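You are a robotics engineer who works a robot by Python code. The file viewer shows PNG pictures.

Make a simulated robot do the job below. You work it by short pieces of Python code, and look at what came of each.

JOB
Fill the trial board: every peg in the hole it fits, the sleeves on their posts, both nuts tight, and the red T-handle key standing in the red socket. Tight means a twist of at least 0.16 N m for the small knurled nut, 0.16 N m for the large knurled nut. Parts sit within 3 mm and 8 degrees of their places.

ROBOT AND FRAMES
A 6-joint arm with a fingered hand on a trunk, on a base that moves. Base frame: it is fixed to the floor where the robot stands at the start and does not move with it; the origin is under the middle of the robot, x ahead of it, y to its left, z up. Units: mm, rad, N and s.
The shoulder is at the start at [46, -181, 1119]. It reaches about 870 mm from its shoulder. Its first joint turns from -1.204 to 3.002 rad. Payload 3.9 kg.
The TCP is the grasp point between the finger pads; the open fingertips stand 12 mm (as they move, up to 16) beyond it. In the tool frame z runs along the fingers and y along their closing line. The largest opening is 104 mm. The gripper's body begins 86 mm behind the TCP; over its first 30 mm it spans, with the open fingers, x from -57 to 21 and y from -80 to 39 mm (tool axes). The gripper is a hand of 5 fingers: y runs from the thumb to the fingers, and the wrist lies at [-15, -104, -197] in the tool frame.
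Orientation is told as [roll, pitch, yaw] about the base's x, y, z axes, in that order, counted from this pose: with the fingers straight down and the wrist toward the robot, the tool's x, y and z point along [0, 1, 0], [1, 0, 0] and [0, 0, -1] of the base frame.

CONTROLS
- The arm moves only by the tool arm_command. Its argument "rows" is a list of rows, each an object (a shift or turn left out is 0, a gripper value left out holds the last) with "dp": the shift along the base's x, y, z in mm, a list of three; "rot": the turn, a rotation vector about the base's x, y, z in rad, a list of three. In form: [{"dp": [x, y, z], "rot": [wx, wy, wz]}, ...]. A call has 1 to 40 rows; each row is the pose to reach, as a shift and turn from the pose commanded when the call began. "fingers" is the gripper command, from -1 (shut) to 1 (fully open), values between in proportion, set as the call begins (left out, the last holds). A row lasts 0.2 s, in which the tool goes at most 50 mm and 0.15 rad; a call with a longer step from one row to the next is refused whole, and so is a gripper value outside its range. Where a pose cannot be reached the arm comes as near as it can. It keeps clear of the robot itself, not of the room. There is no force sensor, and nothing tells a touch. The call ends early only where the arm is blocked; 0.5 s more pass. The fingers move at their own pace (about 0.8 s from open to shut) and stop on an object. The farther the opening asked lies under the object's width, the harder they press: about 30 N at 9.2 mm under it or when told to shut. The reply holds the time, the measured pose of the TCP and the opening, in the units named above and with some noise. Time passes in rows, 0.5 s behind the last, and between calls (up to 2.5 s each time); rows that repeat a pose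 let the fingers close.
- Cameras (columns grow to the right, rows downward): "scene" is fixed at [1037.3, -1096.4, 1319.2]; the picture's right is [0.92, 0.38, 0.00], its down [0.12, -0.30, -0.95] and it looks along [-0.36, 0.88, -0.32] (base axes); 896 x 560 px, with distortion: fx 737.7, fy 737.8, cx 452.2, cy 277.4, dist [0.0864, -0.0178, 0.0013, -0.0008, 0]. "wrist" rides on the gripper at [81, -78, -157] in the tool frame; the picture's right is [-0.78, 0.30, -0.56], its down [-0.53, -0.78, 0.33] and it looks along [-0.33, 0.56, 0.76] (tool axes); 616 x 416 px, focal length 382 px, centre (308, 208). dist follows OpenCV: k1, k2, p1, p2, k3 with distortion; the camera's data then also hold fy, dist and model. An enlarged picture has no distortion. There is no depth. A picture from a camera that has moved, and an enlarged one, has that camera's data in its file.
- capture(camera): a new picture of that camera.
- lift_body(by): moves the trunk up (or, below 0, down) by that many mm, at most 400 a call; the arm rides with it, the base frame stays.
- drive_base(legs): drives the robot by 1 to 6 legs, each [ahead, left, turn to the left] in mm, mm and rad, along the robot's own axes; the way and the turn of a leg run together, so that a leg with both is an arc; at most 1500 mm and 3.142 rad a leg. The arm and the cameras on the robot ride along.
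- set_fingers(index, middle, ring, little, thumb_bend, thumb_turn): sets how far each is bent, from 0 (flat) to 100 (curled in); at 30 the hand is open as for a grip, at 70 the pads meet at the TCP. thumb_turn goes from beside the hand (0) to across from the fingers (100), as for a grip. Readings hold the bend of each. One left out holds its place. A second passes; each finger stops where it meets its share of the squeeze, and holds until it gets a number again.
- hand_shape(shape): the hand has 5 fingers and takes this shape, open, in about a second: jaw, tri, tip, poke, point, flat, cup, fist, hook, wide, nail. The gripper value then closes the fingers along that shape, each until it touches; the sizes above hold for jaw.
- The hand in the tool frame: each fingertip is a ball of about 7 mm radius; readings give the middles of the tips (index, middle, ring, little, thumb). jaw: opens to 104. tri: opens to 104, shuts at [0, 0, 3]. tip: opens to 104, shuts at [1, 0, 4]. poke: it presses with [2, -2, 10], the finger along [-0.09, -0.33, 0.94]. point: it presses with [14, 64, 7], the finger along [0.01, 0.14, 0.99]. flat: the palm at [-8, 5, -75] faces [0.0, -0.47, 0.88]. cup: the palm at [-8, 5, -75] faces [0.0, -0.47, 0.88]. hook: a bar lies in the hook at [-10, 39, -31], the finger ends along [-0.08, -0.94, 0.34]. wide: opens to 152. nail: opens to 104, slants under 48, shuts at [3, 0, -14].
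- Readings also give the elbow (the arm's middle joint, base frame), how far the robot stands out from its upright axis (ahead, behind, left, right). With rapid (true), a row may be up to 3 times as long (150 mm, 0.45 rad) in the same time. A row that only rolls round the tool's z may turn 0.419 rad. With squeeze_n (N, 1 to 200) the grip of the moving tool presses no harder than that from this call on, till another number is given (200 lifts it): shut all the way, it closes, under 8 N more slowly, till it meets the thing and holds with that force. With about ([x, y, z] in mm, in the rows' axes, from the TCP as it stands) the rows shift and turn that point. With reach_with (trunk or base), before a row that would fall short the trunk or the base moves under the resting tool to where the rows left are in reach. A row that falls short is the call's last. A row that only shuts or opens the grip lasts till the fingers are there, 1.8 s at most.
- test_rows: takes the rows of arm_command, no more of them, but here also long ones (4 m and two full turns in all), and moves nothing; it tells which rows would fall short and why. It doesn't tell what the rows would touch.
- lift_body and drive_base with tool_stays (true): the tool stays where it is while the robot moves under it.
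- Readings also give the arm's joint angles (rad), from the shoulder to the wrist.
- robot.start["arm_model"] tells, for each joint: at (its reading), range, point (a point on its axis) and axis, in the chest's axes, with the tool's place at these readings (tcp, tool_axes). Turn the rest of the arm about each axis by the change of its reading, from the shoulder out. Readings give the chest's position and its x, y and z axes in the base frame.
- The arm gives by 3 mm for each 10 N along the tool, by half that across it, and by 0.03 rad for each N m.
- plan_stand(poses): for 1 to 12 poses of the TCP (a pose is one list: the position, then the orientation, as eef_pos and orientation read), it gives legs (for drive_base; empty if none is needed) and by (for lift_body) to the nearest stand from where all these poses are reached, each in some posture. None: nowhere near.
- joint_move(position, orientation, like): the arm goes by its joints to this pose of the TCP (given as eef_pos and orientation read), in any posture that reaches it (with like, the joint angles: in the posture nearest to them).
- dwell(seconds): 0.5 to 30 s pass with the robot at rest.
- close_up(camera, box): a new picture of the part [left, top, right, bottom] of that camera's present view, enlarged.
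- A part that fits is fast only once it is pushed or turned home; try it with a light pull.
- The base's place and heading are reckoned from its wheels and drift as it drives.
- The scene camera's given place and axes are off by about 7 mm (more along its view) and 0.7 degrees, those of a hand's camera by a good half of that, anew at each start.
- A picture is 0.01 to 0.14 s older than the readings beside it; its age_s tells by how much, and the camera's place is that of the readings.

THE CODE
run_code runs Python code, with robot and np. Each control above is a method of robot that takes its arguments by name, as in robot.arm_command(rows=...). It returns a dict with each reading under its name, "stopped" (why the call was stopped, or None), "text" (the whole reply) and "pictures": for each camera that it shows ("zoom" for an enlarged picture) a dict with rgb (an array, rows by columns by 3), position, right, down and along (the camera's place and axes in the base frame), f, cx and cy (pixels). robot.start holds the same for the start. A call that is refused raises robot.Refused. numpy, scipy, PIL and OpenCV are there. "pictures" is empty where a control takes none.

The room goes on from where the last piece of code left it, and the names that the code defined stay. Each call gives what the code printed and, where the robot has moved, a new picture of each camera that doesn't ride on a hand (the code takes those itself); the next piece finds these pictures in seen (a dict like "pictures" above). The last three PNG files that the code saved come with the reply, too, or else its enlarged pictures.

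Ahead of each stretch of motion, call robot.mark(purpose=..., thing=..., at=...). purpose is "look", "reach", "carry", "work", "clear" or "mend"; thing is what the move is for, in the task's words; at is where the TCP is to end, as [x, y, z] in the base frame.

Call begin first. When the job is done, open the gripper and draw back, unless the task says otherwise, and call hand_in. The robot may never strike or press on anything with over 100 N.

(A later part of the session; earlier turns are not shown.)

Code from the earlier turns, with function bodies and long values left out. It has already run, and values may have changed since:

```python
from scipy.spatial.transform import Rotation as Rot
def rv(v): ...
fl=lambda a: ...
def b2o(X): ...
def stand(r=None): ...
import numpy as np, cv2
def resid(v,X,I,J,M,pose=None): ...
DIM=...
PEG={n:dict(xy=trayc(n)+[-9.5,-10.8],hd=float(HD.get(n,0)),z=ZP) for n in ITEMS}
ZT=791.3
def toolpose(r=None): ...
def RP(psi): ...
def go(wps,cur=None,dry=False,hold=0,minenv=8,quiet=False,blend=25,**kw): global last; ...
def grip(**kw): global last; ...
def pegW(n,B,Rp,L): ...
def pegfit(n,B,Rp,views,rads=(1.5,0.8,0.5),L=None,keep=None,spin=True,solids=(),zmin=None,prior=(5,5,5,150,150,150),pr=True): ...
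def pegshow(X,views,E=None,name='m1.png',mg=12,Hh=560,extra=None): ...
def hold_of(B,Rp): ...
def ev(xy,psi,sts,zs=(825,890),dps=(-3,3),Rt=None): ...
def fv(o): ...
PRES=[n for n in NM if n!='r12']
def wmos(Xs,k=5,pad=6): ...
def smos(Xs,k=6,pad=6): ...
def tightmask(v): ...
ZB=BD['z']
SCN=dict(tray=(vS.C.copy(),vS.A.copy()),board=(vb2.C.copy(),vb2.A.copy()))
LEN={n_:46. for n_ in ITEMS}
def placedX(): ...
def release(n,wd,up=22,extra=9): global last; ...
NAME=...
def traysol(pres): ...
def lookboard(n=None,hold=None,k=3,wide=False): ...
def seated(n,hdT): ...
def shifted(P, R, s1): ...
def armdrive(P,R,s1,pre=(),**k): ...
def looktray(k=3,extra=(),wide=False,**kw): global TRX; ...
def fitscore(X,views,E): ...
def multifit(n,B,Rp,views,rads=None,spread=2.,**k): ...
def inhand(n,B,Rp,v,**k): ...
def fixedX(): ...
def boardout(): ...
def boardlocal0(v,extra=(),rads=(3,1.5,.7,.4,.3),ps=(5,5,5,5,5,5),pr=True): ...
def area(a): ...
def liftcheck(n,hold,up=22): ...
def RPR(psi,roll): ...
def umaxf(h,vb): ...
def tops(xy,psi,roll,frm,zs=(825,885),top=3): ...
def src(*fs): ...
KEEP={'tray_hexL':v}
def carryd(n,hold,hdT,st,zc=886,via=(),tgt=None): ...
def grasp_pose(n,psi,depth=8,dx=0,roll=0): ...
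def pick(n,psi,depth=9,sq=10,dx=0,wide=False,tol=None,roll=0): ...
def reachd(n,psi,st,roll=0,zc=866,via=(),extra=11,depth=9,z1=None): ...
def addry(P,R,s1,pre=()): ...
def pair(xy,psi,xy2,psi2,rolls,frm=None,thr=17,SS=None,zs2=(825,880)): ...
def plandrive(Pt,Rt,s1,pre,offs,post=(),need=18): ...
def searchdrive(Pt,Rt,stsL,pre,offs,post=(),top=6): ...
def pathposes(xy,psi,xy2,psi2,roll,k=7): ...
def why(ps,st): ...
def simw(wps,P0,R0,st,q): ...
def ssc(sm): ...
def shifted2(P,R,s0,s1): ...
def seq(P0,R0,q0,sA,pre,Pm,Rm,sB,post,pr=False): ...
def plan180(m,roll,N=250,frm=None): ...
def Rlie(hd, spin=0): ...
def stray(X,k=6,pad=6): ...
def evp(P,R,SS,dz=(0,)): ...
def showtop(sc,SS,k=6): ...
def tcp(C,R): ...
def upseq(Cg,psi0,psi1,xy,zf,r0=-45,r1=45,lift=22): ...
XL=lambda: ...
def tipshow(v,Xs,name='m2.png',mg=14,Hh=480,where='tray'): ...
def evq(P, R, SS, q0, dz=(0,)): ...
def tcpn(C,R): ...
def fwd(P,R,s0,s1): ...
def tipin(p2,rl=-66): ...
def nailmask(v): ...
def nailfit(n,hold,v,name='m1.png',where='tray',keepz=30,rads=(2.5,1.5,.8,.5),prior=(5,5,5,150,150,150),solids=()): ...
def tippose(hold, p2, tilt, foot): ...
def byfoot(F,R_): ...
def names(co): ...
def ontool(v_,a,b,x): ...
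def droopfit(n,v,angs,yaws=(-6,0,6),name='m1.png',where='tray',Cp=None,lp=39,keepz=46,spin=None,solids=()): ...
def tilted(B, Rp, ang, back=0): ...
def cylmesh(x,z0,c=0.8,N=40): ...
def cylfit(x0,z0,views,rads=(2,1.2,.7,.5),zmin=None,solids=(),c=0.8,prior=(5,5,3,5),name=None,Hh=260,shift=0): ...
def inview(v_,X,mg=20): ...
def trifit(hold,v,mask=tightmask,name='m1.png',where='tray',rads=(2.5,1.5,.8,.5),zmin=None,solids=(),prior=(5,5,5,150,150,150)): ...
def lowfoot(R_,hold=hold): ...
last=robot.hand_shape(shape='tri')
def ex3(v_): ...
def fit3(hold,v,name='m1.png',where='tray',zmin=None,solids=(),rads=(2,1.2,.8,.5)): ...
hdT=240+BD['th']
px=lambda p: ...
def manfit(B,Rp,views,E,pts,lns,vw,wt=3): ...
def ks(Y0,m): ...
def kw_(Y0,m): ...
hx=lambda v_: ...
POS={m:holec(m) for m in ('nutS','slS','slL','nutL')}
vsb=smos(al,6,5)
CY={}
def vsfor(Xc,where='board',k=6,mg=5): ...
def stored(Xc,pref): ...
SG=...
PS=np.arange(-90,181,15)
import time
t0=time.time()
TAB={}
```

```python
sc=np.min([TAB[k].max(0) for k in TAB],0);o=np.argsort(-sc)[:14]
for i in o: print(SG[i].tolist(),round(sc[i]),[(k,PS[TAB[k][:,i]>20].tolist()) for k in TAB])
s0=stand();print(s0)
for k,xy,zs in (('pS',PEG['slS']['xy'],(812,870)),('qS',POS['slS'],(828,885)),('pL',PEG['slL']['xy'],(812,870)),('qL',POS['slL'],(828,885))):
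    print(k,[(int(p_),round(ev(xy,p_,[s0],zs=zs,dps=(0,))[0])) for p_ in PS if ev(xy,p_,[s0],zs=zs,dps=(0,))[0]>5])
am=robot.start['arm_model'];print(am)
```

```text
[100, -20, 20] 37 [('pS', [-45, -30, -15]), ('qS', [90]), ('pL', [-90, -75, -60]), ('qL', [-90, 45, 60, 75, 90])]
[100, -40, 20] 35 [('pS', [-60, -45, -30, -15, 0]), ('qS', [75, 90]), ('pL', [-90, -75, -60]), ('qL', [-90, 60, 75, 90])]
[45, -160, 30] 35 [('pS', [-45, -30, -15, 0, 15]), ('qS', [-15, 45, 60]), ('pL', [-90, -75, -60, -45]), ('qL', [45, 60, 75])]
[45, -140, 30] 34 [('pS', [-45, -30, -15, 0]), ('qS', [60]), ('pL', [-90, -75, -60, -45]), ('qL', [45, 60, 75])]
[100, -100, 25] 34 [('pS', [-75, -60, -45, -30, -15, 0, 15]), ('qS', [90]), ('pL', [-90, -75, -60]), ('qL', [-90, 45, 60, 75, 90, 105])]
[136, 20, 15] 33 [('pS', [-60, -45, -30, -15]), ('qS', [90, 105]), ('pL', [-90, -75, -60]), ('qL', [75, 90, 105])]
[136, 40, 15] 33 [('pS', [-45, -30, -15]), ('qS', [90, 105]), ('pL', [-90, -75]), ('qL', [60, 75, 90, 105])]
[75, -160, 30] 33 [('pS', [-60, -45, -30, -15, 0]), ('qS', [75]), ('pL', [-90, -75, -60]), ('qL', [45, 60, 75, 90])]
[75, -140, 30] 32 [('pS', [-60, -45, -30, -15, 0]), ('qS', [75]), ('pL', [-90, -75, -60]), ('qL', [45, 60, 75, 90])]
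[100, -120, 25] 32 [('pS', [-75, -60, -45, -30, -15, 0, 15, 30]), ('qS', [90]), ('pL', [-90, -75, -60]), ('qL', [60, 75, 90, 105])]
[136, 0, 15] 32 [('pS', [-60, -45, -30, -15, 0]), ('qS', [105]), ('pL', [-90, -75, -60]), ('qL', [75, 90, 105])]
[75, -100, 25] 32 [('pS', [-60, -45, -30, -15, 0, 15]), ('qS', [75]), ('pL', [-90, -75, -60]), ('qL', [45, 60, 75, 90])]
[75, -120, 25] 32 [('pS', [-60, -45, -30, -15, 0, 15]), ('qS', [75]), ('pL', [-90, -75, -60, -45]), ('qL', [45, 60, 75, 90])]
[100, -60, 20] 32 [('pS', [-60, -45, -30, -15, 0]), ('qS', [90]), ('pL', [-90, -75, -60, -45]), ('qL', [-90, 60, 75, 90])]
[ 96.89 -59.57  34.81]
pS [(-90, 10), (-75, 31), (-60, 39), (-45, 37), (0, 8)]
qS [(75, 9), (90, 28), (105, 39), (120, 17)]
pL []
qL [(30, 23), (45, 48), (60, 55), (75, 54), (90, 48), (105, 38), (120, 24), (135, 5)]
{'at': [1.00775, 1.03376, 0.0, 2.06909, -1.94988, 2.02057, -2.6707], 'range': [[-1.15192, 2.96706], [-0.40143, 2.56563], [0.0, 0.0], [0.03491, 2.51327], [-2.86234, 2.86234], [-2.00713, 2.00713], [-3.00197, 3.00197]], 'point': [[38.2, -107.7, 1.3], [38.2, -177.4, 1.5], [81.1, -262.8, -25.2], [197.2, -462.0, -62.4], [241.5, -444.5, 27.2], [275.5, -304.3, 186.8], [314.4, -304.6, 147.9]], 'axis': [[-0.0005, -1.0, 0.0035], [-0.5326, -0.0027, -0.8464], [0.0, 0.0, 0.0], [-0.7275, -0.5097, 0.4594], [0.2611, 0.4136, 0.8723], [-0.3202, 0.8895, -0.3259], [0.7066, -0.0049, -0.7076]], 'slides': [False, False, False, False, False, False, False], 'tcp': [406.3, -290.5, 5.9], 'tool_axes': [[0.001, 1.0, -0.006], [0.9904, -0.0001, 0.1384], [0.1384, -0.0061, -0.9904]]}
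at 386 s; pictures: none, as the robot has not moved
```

```python
P,R=toolpose();q0=np.array(last['joint angles']);s0=stand();xy=PEG['slS']['xy']
for sB in ((100,-45,21),(100,-55,22),(97,-59,22),(100,-80,24)):
  for psi in (-30,-15,0):
    sc,o=seq(P,R,q0,s0,[(np.r_[P[:2],872],R)],np.r_[xy,860],RP(psi),sB,[(np.r_[xy,812],RP(psi))]);print(sB,psi,round(sc),o and o[0],end=' ')
    if o:
        for p2 in (75,90):
            b=simw([(np.r_[xy,880],RP(psi)),(np.r_[POS['slS'],880],RP(p2)),(np.r_[POS['slS'],828],RP(p2))],np.r_[xy,812],RP(psi),sB,o[1]);print('|',p2,round(ssc(b)),b['near'],end='')
    print()
```

```text
(100, -45, 21) -30 11 24 | 75 19 {'keyh': (19, 2), 'keys': (25, 2)}| 90 36 {'keyh': (37, 2)}
(100, -45, 21) -15 7 22 | 75 19 {'keyh': (19, 2), 'keys': (25, 2)}| 90 37 {}
(100, -45, 21) 0 3 20 | 75 19 {'keyh': (19, 2), 'keys': (25, 2)}| 90 37 {}
(100, -55, 22) -30 17 24 | 75 18 {'keyh': (18, 2), 'keys': (24, 2)}| 90 36 {'keyh': (37, 2)}
(100, -55, 22) -15 13 22 | 75 18 {'keyh': (18, 2), 'keys': (24, 2)}| 90 36 {'keyh': (40, 2)}
(100, -55, 22) 0 10 20 | 75 18 {'keyh': (18, 2), 'keys': (24, 2)}| 90 36 {'keyh': (40, 2)}
(97, -59, 22) -30 15 24 | 75 20 {'keyh': (20, 2), 'keys': (26, 2)}| 90 36 {'keyh': (38, 2)}
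(97, -59, 22) -15 11 22 | 75 20 {'keyh': (20, 2), 'keys': (26, 2)}| 90 37 {}
(97, -59, 22) 0 8 20 | 75 20 {'keyh': (20, 2), 'keys': (26, 2)}| 90 38 {}
(100, -80, 24) -30 31 24 | 75 18 {'keyh': (18, 2), 'keys': (26, 2)}| 90 33 {'keyh': (39, 2)}
(100, -80, 24) -15 26 22 | 75 18 {'keyh': (18, 2), 'keys': (26, 2)}| 90 34 {}
(100, -80, 24) 0 23 20 | 75 18 {'keyh': (18, 2), 'keys': (26, 2)}| 90 34 {}
at 386 s; pictures: none, as the robot has not moved
```

```python
n='slS';area('tray');P,R=toolpose();robot.mark(purpose='reach',thing=NAME[n],at=fl(b2o(np.r_[xy,812])))
go([(np.r_[P[:2],850],R,16)],quiet=True) if False else None
armdrive(np.r_[xy,856],RP(-15),(100,-80,24),pre=[(P+[0,0,14],R,14),(np.r_[P[:2],874],R)])
v=looktray(wide=True);KEEP['tray_slS']=v
def cylpart(n,v,r_,zt,z0=ZT,name='m1.png',where='tray',x0=None,prior=(3,3,.3,1),zmin=None):
    x0=np.r_[PEG[n]['xy'] if x0 is None else x0,r_,zt];Xc=cylmesh(x0,z0);vw=wmos(Xc,5,8);vw.C,vw.A=v.C.copy(),v.A.copy();tightmask(vw)
    return cylfit(x0,z0,[vw,vsfor(Xc,where)],zmin=zmin or z0+3,name=name,Hh=420,prior=prior,rads=(1.5,1,.6,.4)),vw
x,vw=cylpart(n,v,9,817.5);seated('tri',hdT)
```

```text
19 rows {'err': np.float64(0.0), 'env': 24, 'near': {'rack': (24, 11), 'tools': (31, 11), 'keyh': (32, 8)}, 'bellows': 74, 'smin': 69, 'lim': np.float64(0.45), 'q': array([ 0.14,  0.7 ,  0.  ,  1.26,  0.34, -0.92,  0.62])} every row is in reach
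drive (24, {'rack': (24, 11)}, 54, 319, array([[ 798., -287.,  856.],
       [ 745., -434.,  856.]]))
t 390.5 tool [ 797.52 -288.51  856.35] psi -4.21 err [-0.49 -1.72  0.35] open 22.4
stand [100.78 -83.26  24.27] t 392.1
tray fit (310, np.float64(0.25), np.float64(0.86)) [193, 191, 191, 191, 190, 189, 188, 186, 185]
tool [ 741.34 -434.59  855.22] shift [-2.08 -0.43 -0.06] dyaw(mrad) -0.3 tilt vs reading [-1.84  1.26] tilt [-0.7   6.38]
[ 744.61 -434.23    8.98  817.66] n [82, 58] med [0.18, 0.35]
tri top above board 30.11
at 392 s; pictures: scene, m1.png, m3.png
```

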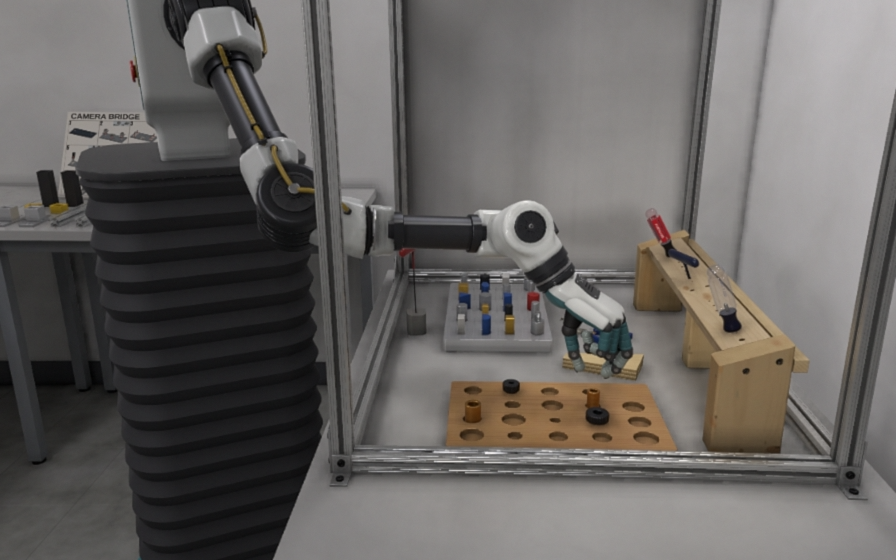

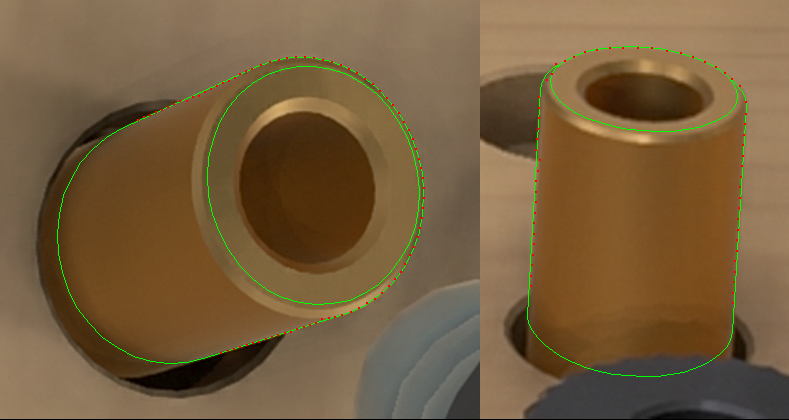

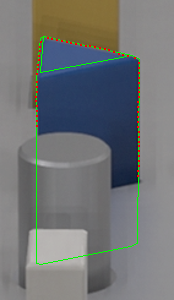

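```python
PEG[n].update(xy=x[:2].copy(),z=x[3])
def pick3(n,psi,depth=9,op=None,sq=10,dy=-0.3,roll=0):
    g=PEG[n];Rg=RPR(psi,roll);Pg=np.r_[g['xy'],g['z']-depth]-Rg@[0,dy,3.4];P,R=toolpose();op=op or 2*DIM[n][0]+13
    robot.mark(purpose='reach',thing=NAME[n],at=fl(b2o(Pg)))
    go([(np.r_[Pg[:2],g['z']+15],Rg,16),(Pg,Rg,10)],fingers=fv(op),blend=5,quiet=True);Pc=toolpose()[0]
    grip(fingers=-1,squeeze_n=sq)
    return Rg.T@(np.r_[g['xy'],g['z']-LEN[n]]-Pg),Rg.T
hold=pick3(n,-15)
def fitr(n,hold,v,name='m1.png',where='tray',zmin=None,solids=(),rads=(2,1.2,.8,.5),prior=(5,5,5,150,150,150),Hh=480):
    P,R=toolpose();X=pegW(n,P+R@hold[0],R@hold[1],LEN[n]);vw=wmos(X,5,14);vw.C,vw.A=v.C.copy(),v.A.copy();tightmask(vw);vs=vsfor(X,where,6,14);ft=np.array(last['fingertips'],float)
    def ks(Y0,m):
        ok=np.ones(len(m),bool)
        for i,r_ in((0,10),(1,10),(4,11)):
            for dz in (0,-10,-20): ok&=np.linalg.norm(m-vs.pr(P+R@(ft[i]+[0,np.sign(ft[i][1])*(-dz*.6),dz])),axis=1)>r_*vs.ppm(P)
        return ok
    def kw_(Y0,m): return np.min([np.linalg.norm(m-vw.pr(P+R@(ft[i]+d)),axis=1) for i in (0,1) for d in ([0,0,0],[0,6,-8])],0)>9*vw.ppm(P)
    B,Rp,X,E=pegfit(n,P+R@hold[0],R@hold[1],[vw,vs],rads=rads,keep=[kw_,ks],zmin=zmin,solids=solids,spin=False,prior=prior);pegshow(X,[vw,vs],E,name,Hh=Hh,mg=12);h=hold_of(B,Rp)
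    print('hold',h[0],'axis in tool',h[1][:2,2]*1000);return B,Rp,h
v=looktray();P,R=toolpose();print(P,R.T@(np.r_[PEG[n]['xy'],808.6]-P));B,Rp,h=fitr(n,hold,v,zmin=ZT+3)
```

```text
t 393.4 tool [ 745.06 -433.42  811.69] psi -14.77 err [ 0.16  0.88 -0.37] open 29.8
t 395.1 open 9.5 [67.0, 66.0, 99.0, 100.0, 65.0, 100.0] [[9.0, 10.1, 4.0], [-9.1, 10.7, 3.8], [-0.4, -13.7, 3.2]] None
tray fit (222, np.float64(0.35), np.float64(0.83)) [121, 105, 98]
tool [ 744.97 -434.13  812.19] shift [ 1.21 -2.02 -0.42] dyaw(mrad) -0.0 tilt vs reading [ 1.03 -1.29] tilt [0.97 0.72]
[ 744.97 -434.13  812.19] [-0.19 -0.33  3.59]
peg [ 744.47 -434.25  785.32] axis [ 55.85 -98.11] hd 0.26 n [0, 12] med [None, 0.14] sd [  0.96   4.44   2.42 106.7   58.62   7.2 ]
hold [-0.23 -0.45 26.87] axis in tool [-80.83  78.96]
at 395 s; pictures: scene, m1.png
```

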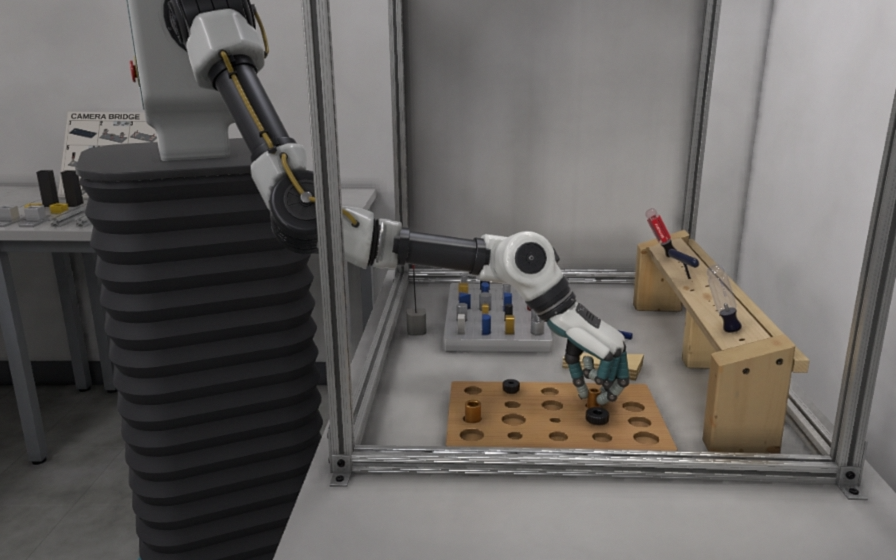

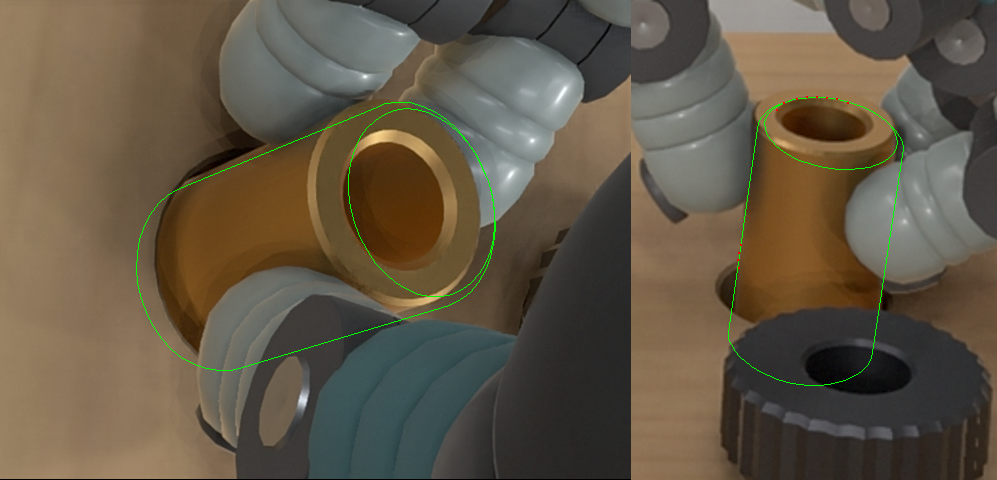

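```python
robot.mark(purpose='carry',thing=NAME[n],at=fl(b2o(np.r_[POS[n],829])))
P,R=toolpose();go([(P+[0,0,10],R,8),(P+[0,0,34],R,14)],quiet=True,blend=3);print([last['fingertips'][i] for i in (0,1,4)])
P,R=toolpose();v=looktray(extra=[pegW(n,P+R@hold[0],R@hold[1],32)]);B,Rp,h=fitr(n,hold,v,solids=traysol(['nutL']),prior=(5,5,5,40,40,150))
```

```text
t 396.3 tool [ 746.72 -435.41  846.97] psi -14.88 err [ 1.74 -1.28  0.79] open 9.9
[[9.0, 10.1, 4.0], [-9.2, 12.2, 4.2], [-0.4, -13.7, 3.2]]
tray fit (253, np.float64(0.32), np.float64(0.8)) [140, 135, 116]
tool [ 745.13 -434.01  846.04] shift [-1.72  1.88  0.5 ] dyaw(mrad) -0.5 tilt vs reading [-1.84 -1.03] tilt [-0.83 -1.53]
peg [ 745.39 -434.02  819.49] axis [ 1.61 -0.08] hd 0.04 n [54, 47] med [0.16, 0.56] sd [0.04 0.06 0.04 9.25 7.1  1.5 ]
hold [ 0.06  0.31 26.55] axis in tool [ 0.15 -0.29]
at 396 s; pictures: scene, m1.png
```

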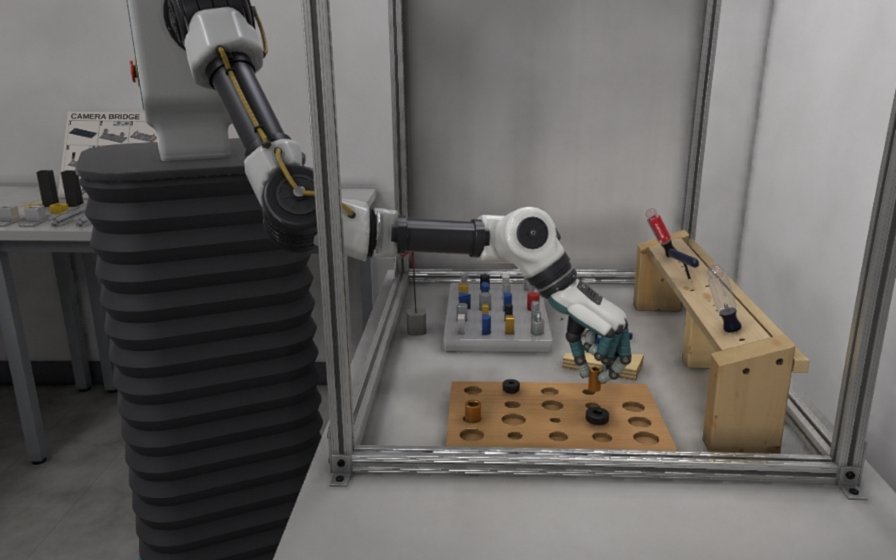

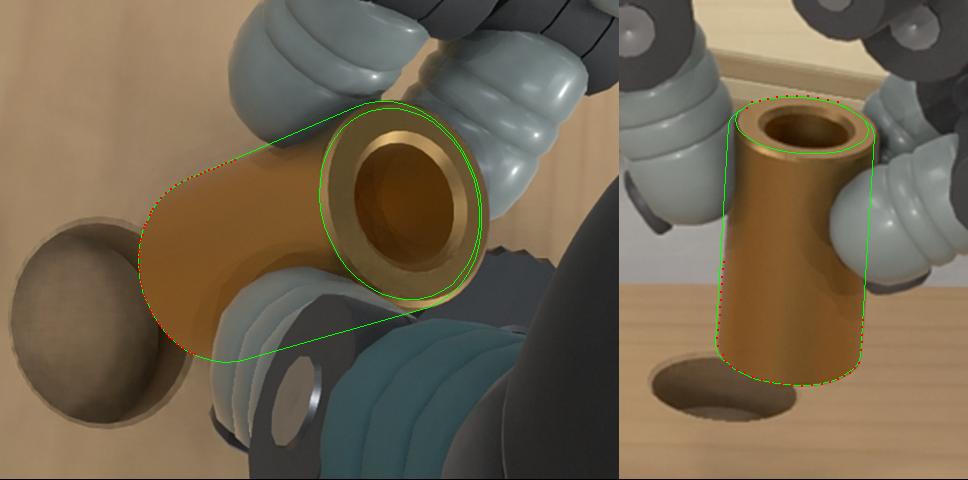

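```python
hold=h;area('board');P,R=toolpose()
def Tround(hold,xy,z,psi):
    R_=RP(psi);a=R_@hold[1][:,2];R_=rv(np.cross(a,[0,0,1.]))@R_;return np.r_[xy,z]-R_@hold[0],R_
T=Tround(hold,POS[n],838.4+9,90)
go([(np.r_[P[:2],884],R),(np.r_[T[0][:2],884],T[1]),T+(10,)])
def postcheck(n,hold,r_,name='m2.png'):
    global v
    v=lookboard(n,hold,wide=True);B,Rp,h=fitr(n,hold,v,where='board',prior=(5,5,5,40,40,150),solids=placedX())
    Xp=cylmesh(np.r_[POS[n],r_,838.4],ZB,1);Xn=pegW(n,B,Rp,LEN[n]);vw=wmos(np.vstack([Xp,Xn]),5,8);vw.C,vw.A=v.C.copy(),v.A.copy();tightmask(vw)
    vs=vsfor(np.vstack([Xp,Xn]));x=cylfit(np.r_[POS[n],r_,838.4],ZB,[vw,vs],c=1,prior=(3,3,.1,.2),rads=(1.2,.7,.5),solids=[Xn]+placedX()+[cylmesh(CY['sock'],ZB)],zmin=ZB+8,name=name,Hh=400)
    print('off post',B[:2]-POS[n],'off seen post',B[:2]-x[:2],'height',B[2]-838.4);return B,Rp,h,x
B,Rp,h,x=postcheck(n,hold,5)
```

```text
17 rows {'err': np.float64(0.0), 'env': 44, 'near': {}, 'bellows': 26, 'smin': 78, 'lim': np.float64(0.48), 'q': array([ 0.62,  0.08,  0.  ,  1.13,  0.66, -1.49, -1.15])} every row is in reach
t 400.1 tool [679.81  -9.29 873.67] psi 90.05 err [-0.35  0.91 -0.28] open 9.6
board fit n 783 med 0.42 in 0.7 score 306
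scores [312, 309, 307, 307, 307, 306, 305, 304, 304, 304, 303, 303, 303, 302, 170, 147]
tool [679.63 -10.23 873.59] shift [ 2.   -0.61 -0.43] dyaw(mrad) 0.8 tilt vs reading [-6.    0.29] tilt [ 0.33 -4.74]
peg [679.11  -9.85 847.02] axis [30.11 14.9 ] hd 105.11 n [51, 31] med [0.12, 0.33] sd [ 0.04  0.05  0.08 10.8   7.91  1.5 ]
hold [ 0.54  0.34 26.57] axis in tool [-30.75  16.11]
[680.13  -9.93   4.98 838.42] n [42, 33] med [0.08, 0.15]
off post [-0.99  0.05] off seen post [-1.03  0.08] height 8.618844896787778
at 400 s; pictures: scene, m1.png, m2.png
```

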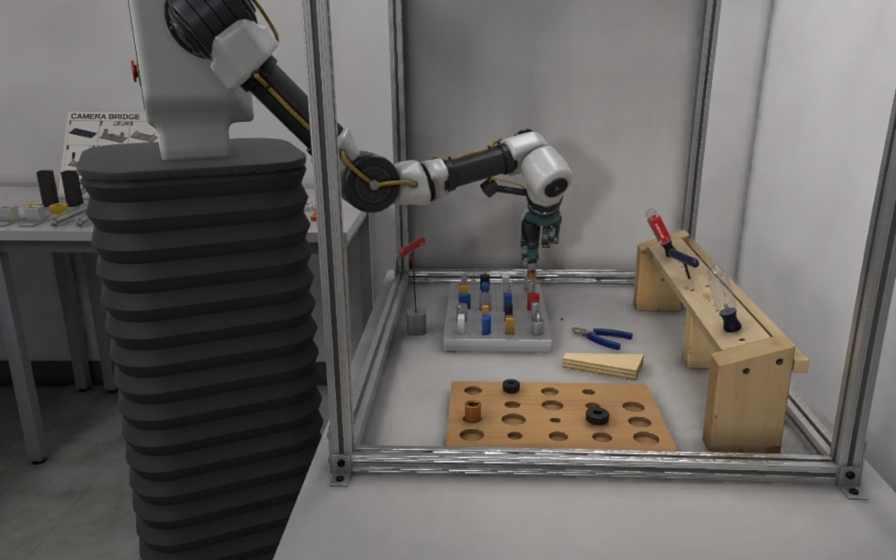

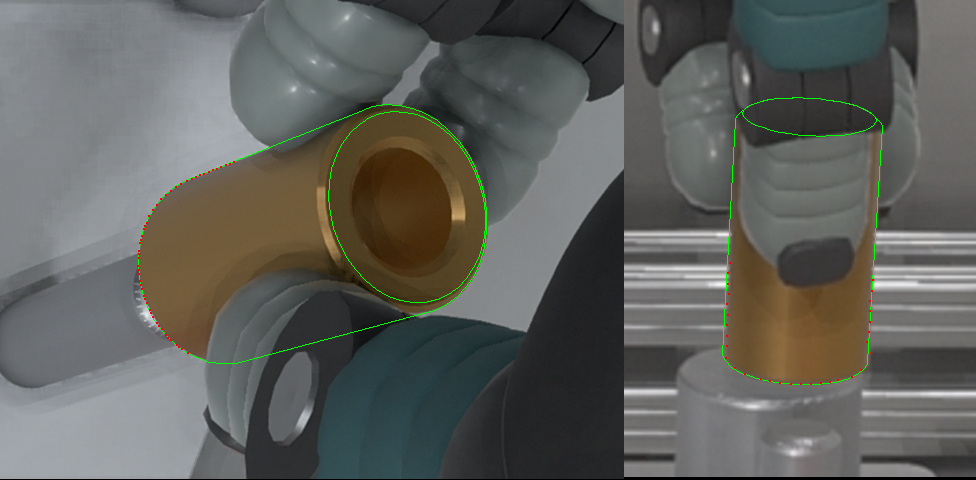

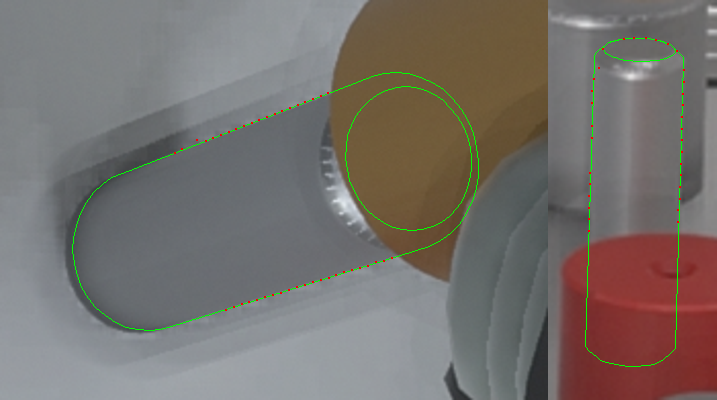

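```python
def hmix(a,b,f=.5): return a[0]*(1-f)+b[0]*f,rv(f*Rot.from_matrix(b[1]@a[1].T).as_rotvec())@a[1]
hold=hmix(hold,h)
def slide(n,hold,psi,press=.5):
    Ts=[Tround(hold,POS[n],z,psi) for z in (838.4+2.5,838.4-4,ZB-press)]
    robot.mark(purpose='work',thing=NAME[n],at=fl(b2o(Ts[-1][0])))
    go([Ts[0]+(5,),Ts[1]+(3.5,),Ts[2]+(9,)],blend=1,quiet=True);print([last['fingertips'][i] for i in (0,1,4)])
    v=lookboard(n,hold);P,R=toolpose();B=P+R@hold[0];print('tool says foot',B[:2]-POS[n],B[2]-ZB)
    X=pegW(n,np.r_[POS[n],ZB],np.eye(3),LEN[n]);vw=wmos(X,5,10);vw.C,vw.A=v.C.copy(),v.A.copy();pegshow(X,[vw,vsfor(X)],None,'m1.png',Hh=480,mg=10);return v
v=slide(n,hold,90)
```

```text
t 401.8 tool [682.15 -10.14 829.04] psi 90.04 err [2.15 0.3  0.58] open 9.5
[[9.0, 10.1, 4.0], [-9.2, 12.2, 4.2], [0.7, -13.0, 3.3]]
board fit n 931 med 0.46 in 0.69 score 325
scores [333, 330, 323, 323, 323, 318, 317, 304, 303, 187]
tool [680.03 -10.5  829.28] shift [-0.83  0.26 -1.13] dyaw(mrad) -1.0 tilt vs reading [-4.53 -0.9 ] tilt [12.91  2.99]
tool says foot [-0.05 -0.08] 0.32136471274759515
at 402 s; pictures: scene, m1.png
```

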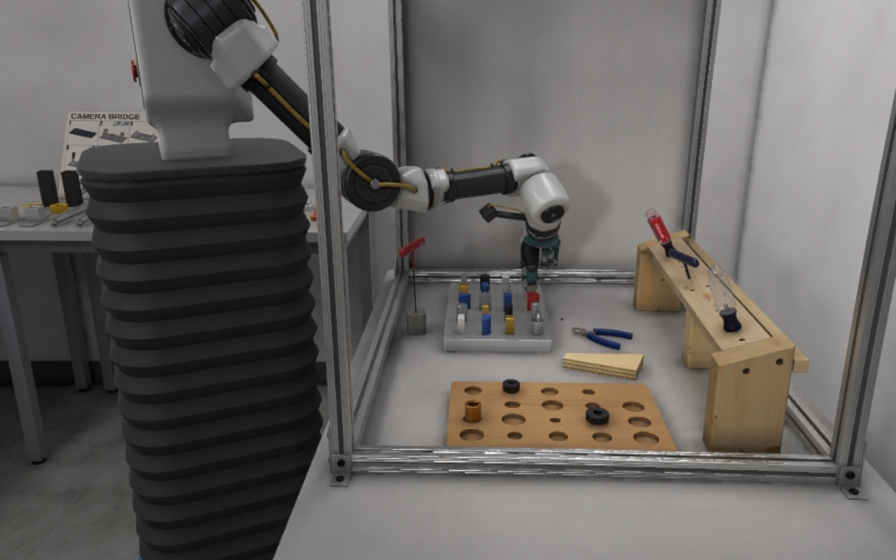

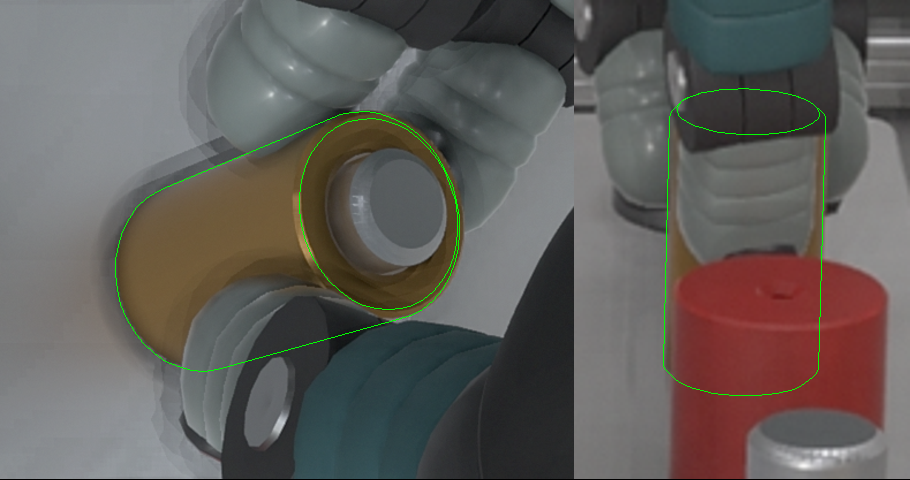

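```python
KEEP['board_slS']=v;release(n,18,extra=8);PRES.remove('slS')
P,R=toolpose();q0=np.array(last['joint angles']);s0=stand();xy=PEG['slL']['xy'];print(s0)
for psi in (-90,-75,-60,-45):
    a=simw([(np.r_[P[:2],872],R),(np.r_[xy,858],RP(psi)),(np.r_[xy,812],RP(psi))],P,R,s0,q0) if psi>-88 else simw([(np.r_[P[:2],872],R),(np.r_[(P[:2]+xy)/2,865],RP(0)),(np.r_[xy,858],RP(psi)),(np.r_[xy,812],RP(psi))],P,R,s0,q0)
    print(psi,round(ssc(a)),a['near'],a['n'],a['bellows'],a['smin'],a['lim'],end=' ')
    for p2 in (-90,-80,45,60,75):
        b=simw([(np.r_[xy,884],RP(psi)),(np.r_[POS['slL'],884],RP(p2)),(np.r_[POS['slL'],828],RP(p2))],np.r_[xy,812],RP(psi),s0,a['q']);print('|',p2,round(ssc(b)),b['n'],end='')
    print()
```

```text
t 403.4 open 25.2 [60.0, 60.0, 95.0, 97.0, 60.0, 100.0] [[7.1, 20.1, 3.5], [-8.1, 19.7, 3.6], [-0.3, -21.1, 2.6]] None
[ 98.13 -83.34  24.21]
-90 21 {'keyh': (21, 2)} 29 15 66 0.26 | -90 3 14| -80 -3 14| 45 21 23| 60 35 25| 75 35 27
-75 23 {'keyh': (23, 2)} 26 15 62 0.43 | -90 3 14| -80 -6 14| 45 21 21| 60 28 23| 75 28 25
-60 24 {'keyh': (24, 2)} 24 17 55 0.48 | -90 -1 14| -80 -10 14| 45 16 19| 60 15 21| 75 15 23
-45 24 {'keyh': (25, 2)} 22 18 44 0.48 | -90 -4 14| -80 -13 14| 45 -99 18| 60 -99 19| 75 -99 21
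at 403 s; pictures: scene
```

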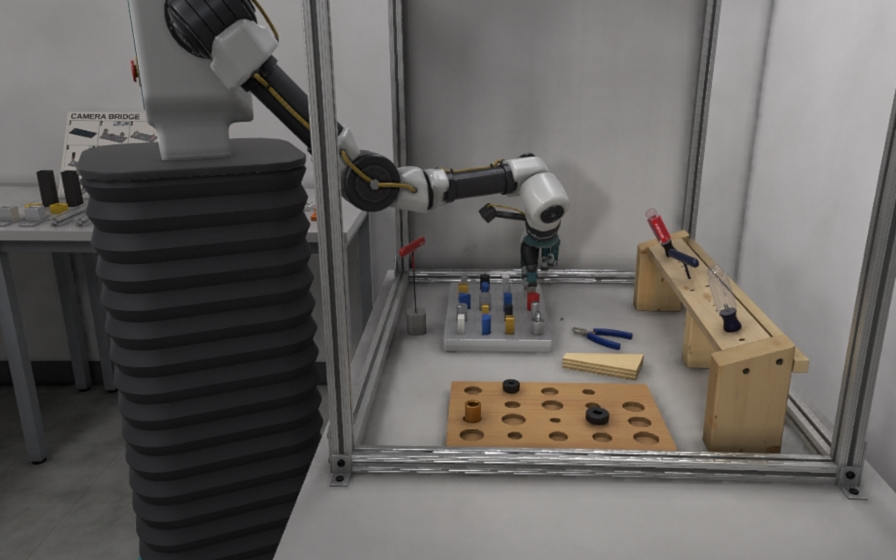

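```python
n='slL';area('tray');P,R=toolpose();robot.mark(purpose='reach',thing=NAME[n],at=fl(b2o(np.r_[xy,812])))
go([(P+[0,0,14],R,14),(np.r_[P[:2],874],R),(np.r_[670,-270,868],RP(5)),(np.r_[xy,852],RP(-75))])
v=looktray(wide=True);KEEP['tray_slL']=v
x,vw=cylpart(n,v,11.25,817.5)
```

```text
26 rows {'err': np.float64(0.0), 'env': 27, 'near': {'keyh': (27, 2)}, 'bellows': 19, 'smin': 61, 'lim': np.float64(0.42), 'q': array([-0.31,  0.77,  0.  ,  1.74,  0.12, -1.59,  1.91])} every row is in reach
t 409.1 tool [ 570.71 -478.75  853.21] psi -75.26 err [-0.69 -1.35  1.21] open 25.2
tray fit (524, np.float64(0.51), np.float64(0.74)) [259, 258, 256, 256, 256, 254, 252, 246, 211]
tool [ 569.81 -476.59  854.25] shift [0.36 2.65 0.53] dyaw(mrad) -0.8 tilt vs reading [-2.58  3.79] tilt [-2.89 -0.16]
[ 571.38 -477.36   11.46  817.46] n [91, 60] med [0.62, 0.29]
at 409 s; pictures: scene, m1.png
```

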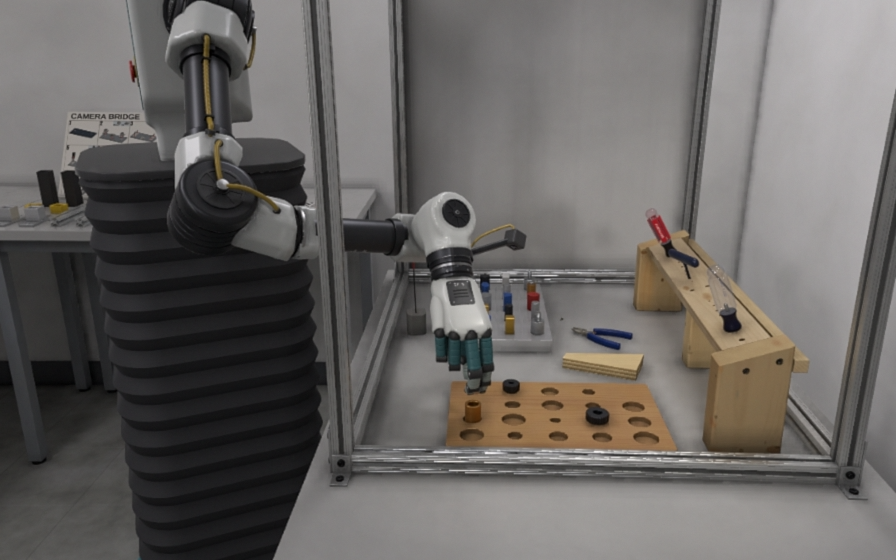

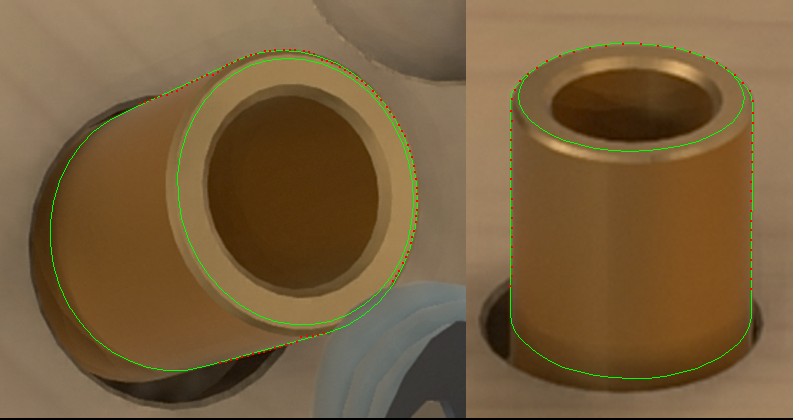

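```python
DIM[n]=[11.5];PEG[n].update(xy=x[:2].copy(),z=817.5)
hold=pick3(n,-75)
robot.mark(purpose='carry',thing=NAME[n],at=fl(b2o(np.r_[POS[n],829])))
P,R=toolpose();go([(P+[0,0,10],R,8),(P+[0,0,34],R,14)],quiet=True,blend=3);print([last['fingertips'][i] for i in (0,1,4)])
P,R=toolpose();v=looktray(extra=[pegW(n,P+R@hold[0],R@hold[1],32)]);B,Rp,h=fitr(n,hold,v,prior=(5,5,5,30,30,150))
```

```text
t 410.3 tool [ 572.16 -475.78  809.34] psi -74.73 err [ 0.7   1.88 -2.56] open 34.2
t 411.6 open 16.2 [66.0, 65.0, 95.0, 96.0, 60.0, 100.0] [[8.9, 11.2, 5.0], [-7.7, 14.0, 3.8], [-0.3, -21.2, 3.8]] None
t 412.9 tool [ 573.69 -477.89  844.34] psi -74.73 err [ 1.42 -1.85  0.7 ] open 14.5
[[8.9, 10.9, 3.8], [-8.6, 13.2, 3.8], [0.4, -17.7, 3.5]]
tray fit (475, np.float64(0.46), np.float64(0.75)) [251, 245, 228]
tool [ 572.   -478.    845.68] shift [-0.54  0.07  0.16] dyaw(mrad) 0.2 tilt vs reading [-2.69  3.98] tilt [-3.8  -6.81]
peg [ 571.12 -477.86  819.35] axis [ 4.17 82.06] hd 0.1 n [73, 32] med [0.54, 1.03] sd [0.02 0.04 0.04 4.78 3.3  1.5 ]
hold [-0.79 -0.47 26.33] axis in tool [ 24.51 -74.12]
at 413 s; pictures: scene, m1.png
```

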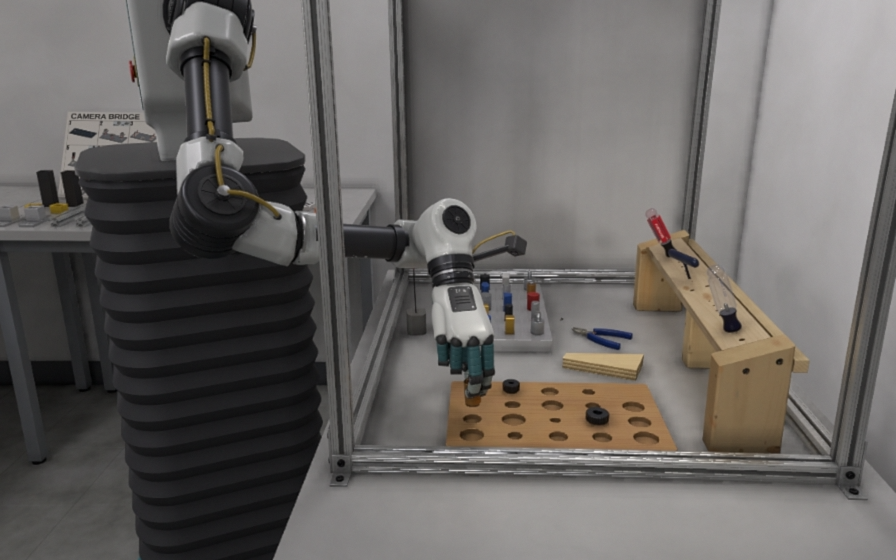

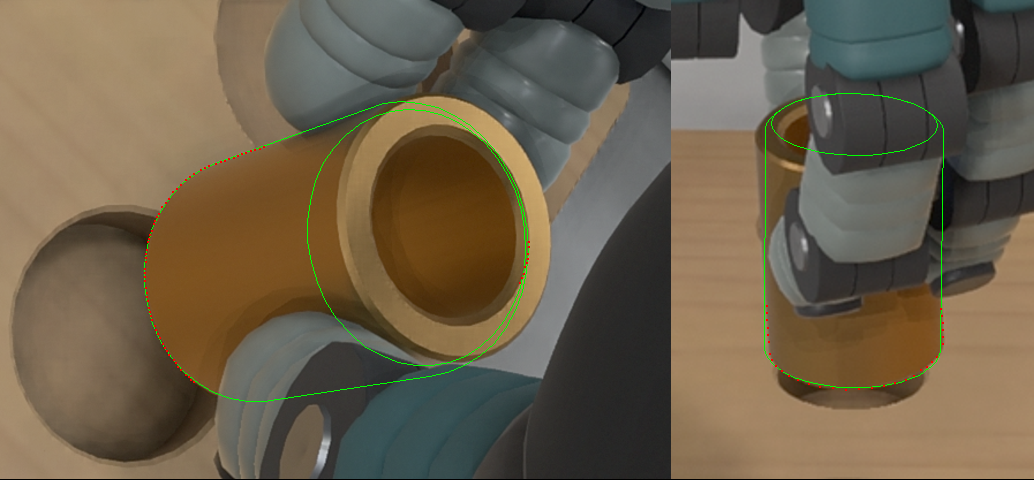

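```python
def fitr2(n,hold,v,name='m1.png',where='tray',solids=(),tilts=((0,0),),zmin=None,Hh=480,rads=(1.2,.7,.5)):
    P,R=toolpose();X=pegW(n,P+R@hold[0],R@hold[1],LEN[n]);vw=wmos(X,5,14);vw.C,vw.A=v.C.copy(),v.A.copy();tightmask(vw);vs=vsfor(X,where,6,14);ft=np.array(last['fingertips'],float)
    def ks(Y0,m):
        ok=np.ones(len(m),bool)
        for i,r_ in((0,9),(1,9),(4,10)):
            for dz in (0,-10,-20): ok&=np.linalg.norm(m-vs.pr(P+R@(ft[i]+[0,np.sign(ft[i][1])*(-dz*.6),dz])),axis=1)>r_*vs.ppm(P)
        return ok
    def kw_(Y0,m): return (Y0[:,2]>LEN[n]-1.5)|(np.min([np.linalg.norm(m-vw.pr(P+R@(ft[i]+d)),axis=1) for i in (0,1) for d in ([0,0,0],[0,6,-8])],0)>8*vw.ppm(P))
    res=[]
    for t in tilts:
        Rp=R@rv(np.array([t[1],-t[0],0])/1000)@hold[1]
        B,Rp,X,E=pegfit(n,P+R@hold[0],Rp,[vw,vs],rads=rads,keep=[kw_,ks],zmin=zmin,solids=solids,spin=False,pr=False)
        res.append((sum((e[3]*np.exp(-(resid(v_,X,*e[:3])/.7)**2)).sum() for v_,e in zip((vw,vs),E) if len(e[0])),B,Rp,X,E))
    res.sort(key=lambda a:-a[0]);_,B,Rp,X,E=res[0];pegshow(X,[vw,vs],E,name,Hh=Hh,mg=12);h=hold_of(B,Rp)
    print([round(a[0]) for a in res],'B',B,'tilt',Rp[:2,2]*1000,'hold',h[0],'axis in tool',h[1][:2,2]*1000);return B,Rp,h
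h0=(h[0],hold[1]);B,Rp,h=fitr2(n,h0,v,tilts=[(a,b) for a in (-90,-45,0,45,90) for b in (-45,0,45)])
```

```text
[97, 97, 97, 97, 97, 97, 96, 96, 67, 67, 59, 49, 49, 47, 40] B [ 571.75 -476.72  819.9 ] tilt [-85.36 -49.45] hold [ 0.12 -1.41 25.78] axis in tool [-96.2  29.5]
at 413 s; pictures: m1.png
```

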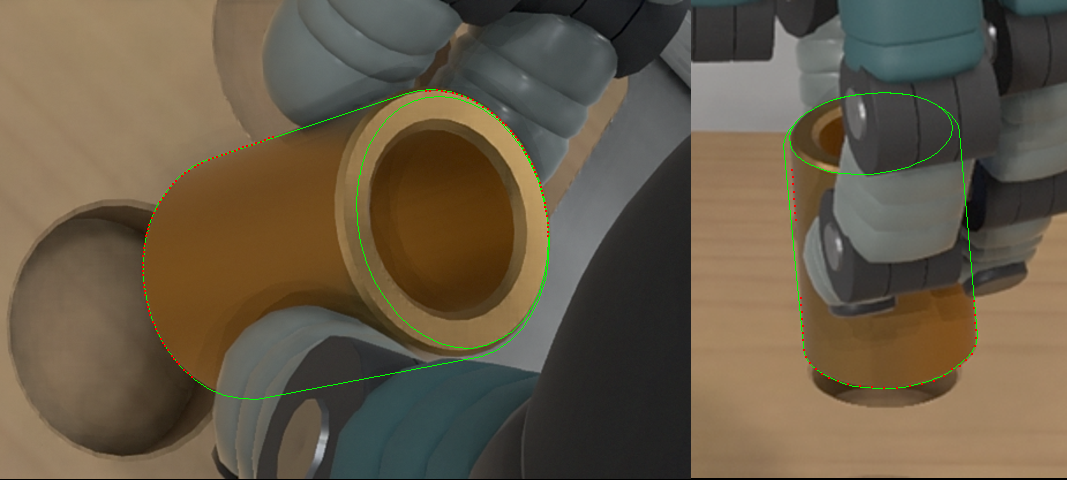

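```python
hold=h;area('board');P,R=toolpose();T=Tround(hold,POS[n],838.4+9,62)
go([(np.r_[P[:2],884],R),(np.r_[T[0][:2],884],T[1]),T+(10,)]);print([last['fingertips'][i] for i in (0,1,4)])
v=lookboard(n,hold,wide=True);B,Rp,h=fitr2(n,hold,v,where='board',solids=placedX(),tilts=[(0,0),(-40,0),(40,0),(0,40),(0,-40)]);print('off post',B[:2]-POS[n],B[2]-838.4)
```

```text
21 rows {'err': np.float64(0.0), 'env': 48, 'near': {}, 'bellows': 39, 'smin': 47, 'lim': np.float64(0.39), 'q': array([ 0.25,  0.29,  0.  ,  1.6 ,  0.64, -1.26, -0.69])} every row is in reach
t 417.6 tool [ 678.57 -122.82  871.69] psi 62.5 err [ 0.6   1.55 -1.41] open 14.3
[[8.9, 10.9, 3.8], [-8.4, 12.7, 3.6], [-1.3, -18.2, 2.5]]
board fit n 848 med 0.38 in 0.76 score 350
scores [351, 350, 350, 349, 349, 349, 349, 349, 349, 349, 346, 345, 345, 343, 332, 203]
tool [ 676.49 -125.92  872.83] shift [-0.62 -3.2   1.3 ] dyaw(mrad) 1.9 tilt vs reading [-3.11 -1.11] tilt [ 98.3  -22.39]
[117, 116, 116, 113, 97] B [ 679.1  -127.96  847.62] tilt [-41.25   8.  ] hold [-0.85 -1.3  25.37] axis in tool [-54.93  15.96]
off post [-0.65 -1.91] 9.224600500206293
at 418 s; pictures: scene, m1.png
```

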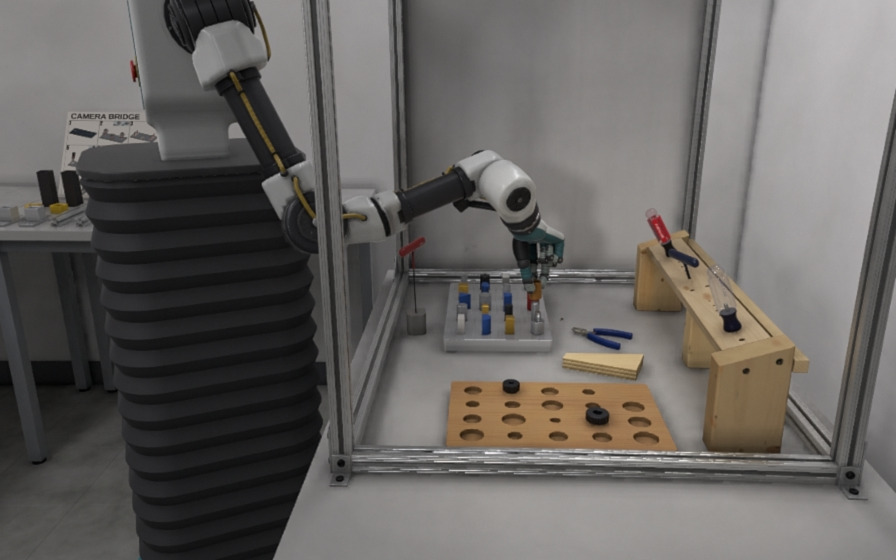

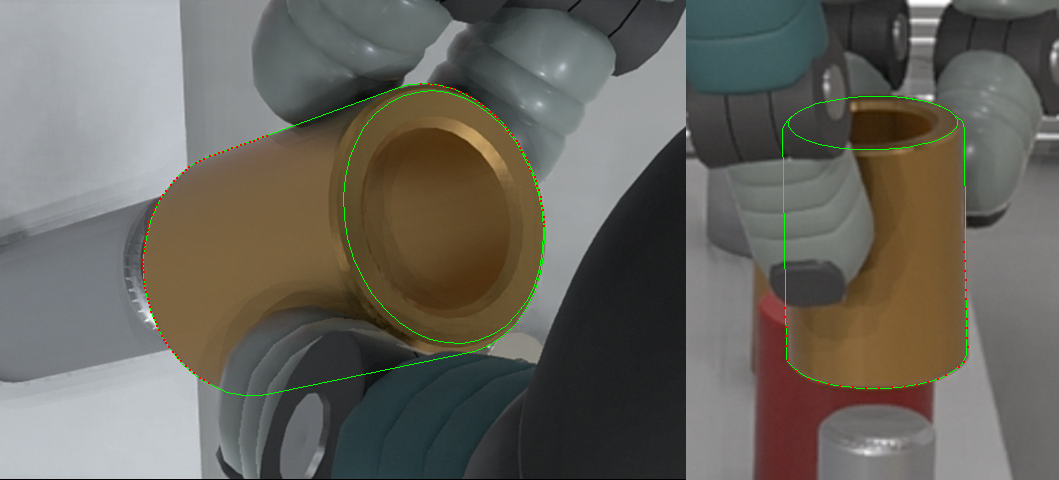

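```python
Xp=cylmesh(np.r_[POS[n],7.5,838.4],ZB,1);Xn=pegW(n,B,Rp,LEN[n]);vw=wmos(np.vstack([Xp,Xn]),5,8);vw.C,vw.A=v.C.copy(),v.A.copy();tightmask(vw)
x=cylfit(np.r_[POS[n],7.5,838.4],ZB,[vw,vsfor(np.vstack([Xp,Xn]))],c=1,prior=(3,3,.1,.2),rads=(1.2,.7,.5),solids=[Xn]+placedX()+[cylmesh(CY['bL'],ZB),cylmesh(np.r_[POS['nutL'],6,843],ZB)],zmin=ZB+8,name='m2.png',Hh=400)
assert np.linalg.norm(x[:2]-POS[n])<.6
hold=hmix(hold,h,.85);v=slide(n,hold,62)
```

```text
[ 679.62 -125.9     7.47  838.45] n [52, 42] med [0.05, 0.19]
t 420.3 tool [ 681.04 -124.97  828.7 ] psi 62.15 err [ 2.87 -0.74  1.43] open 15.0
[[8.0, 10.9, 4.3], [-8.4, 12.7, 3.6], [-0.7, -17.8, 3.3]]
board fit n 806 med 0.28 in 0.77 score 383
scores [385, 384, 383, 382, 382, 382, 381, 381, 138, 122]
tool [ 678.75 -124.51  827.73] shift [ 0.27 -0.26 -0.14] dyaw(mrad) 0.9 tilt vs reading [-2.15 -2.01] tilt [ 68.22 -16.02]
tool says foot [ 0.69 -0.31] -0.031172976137554542
at 420 s; pictures: scene, m2.png, m1.png
```

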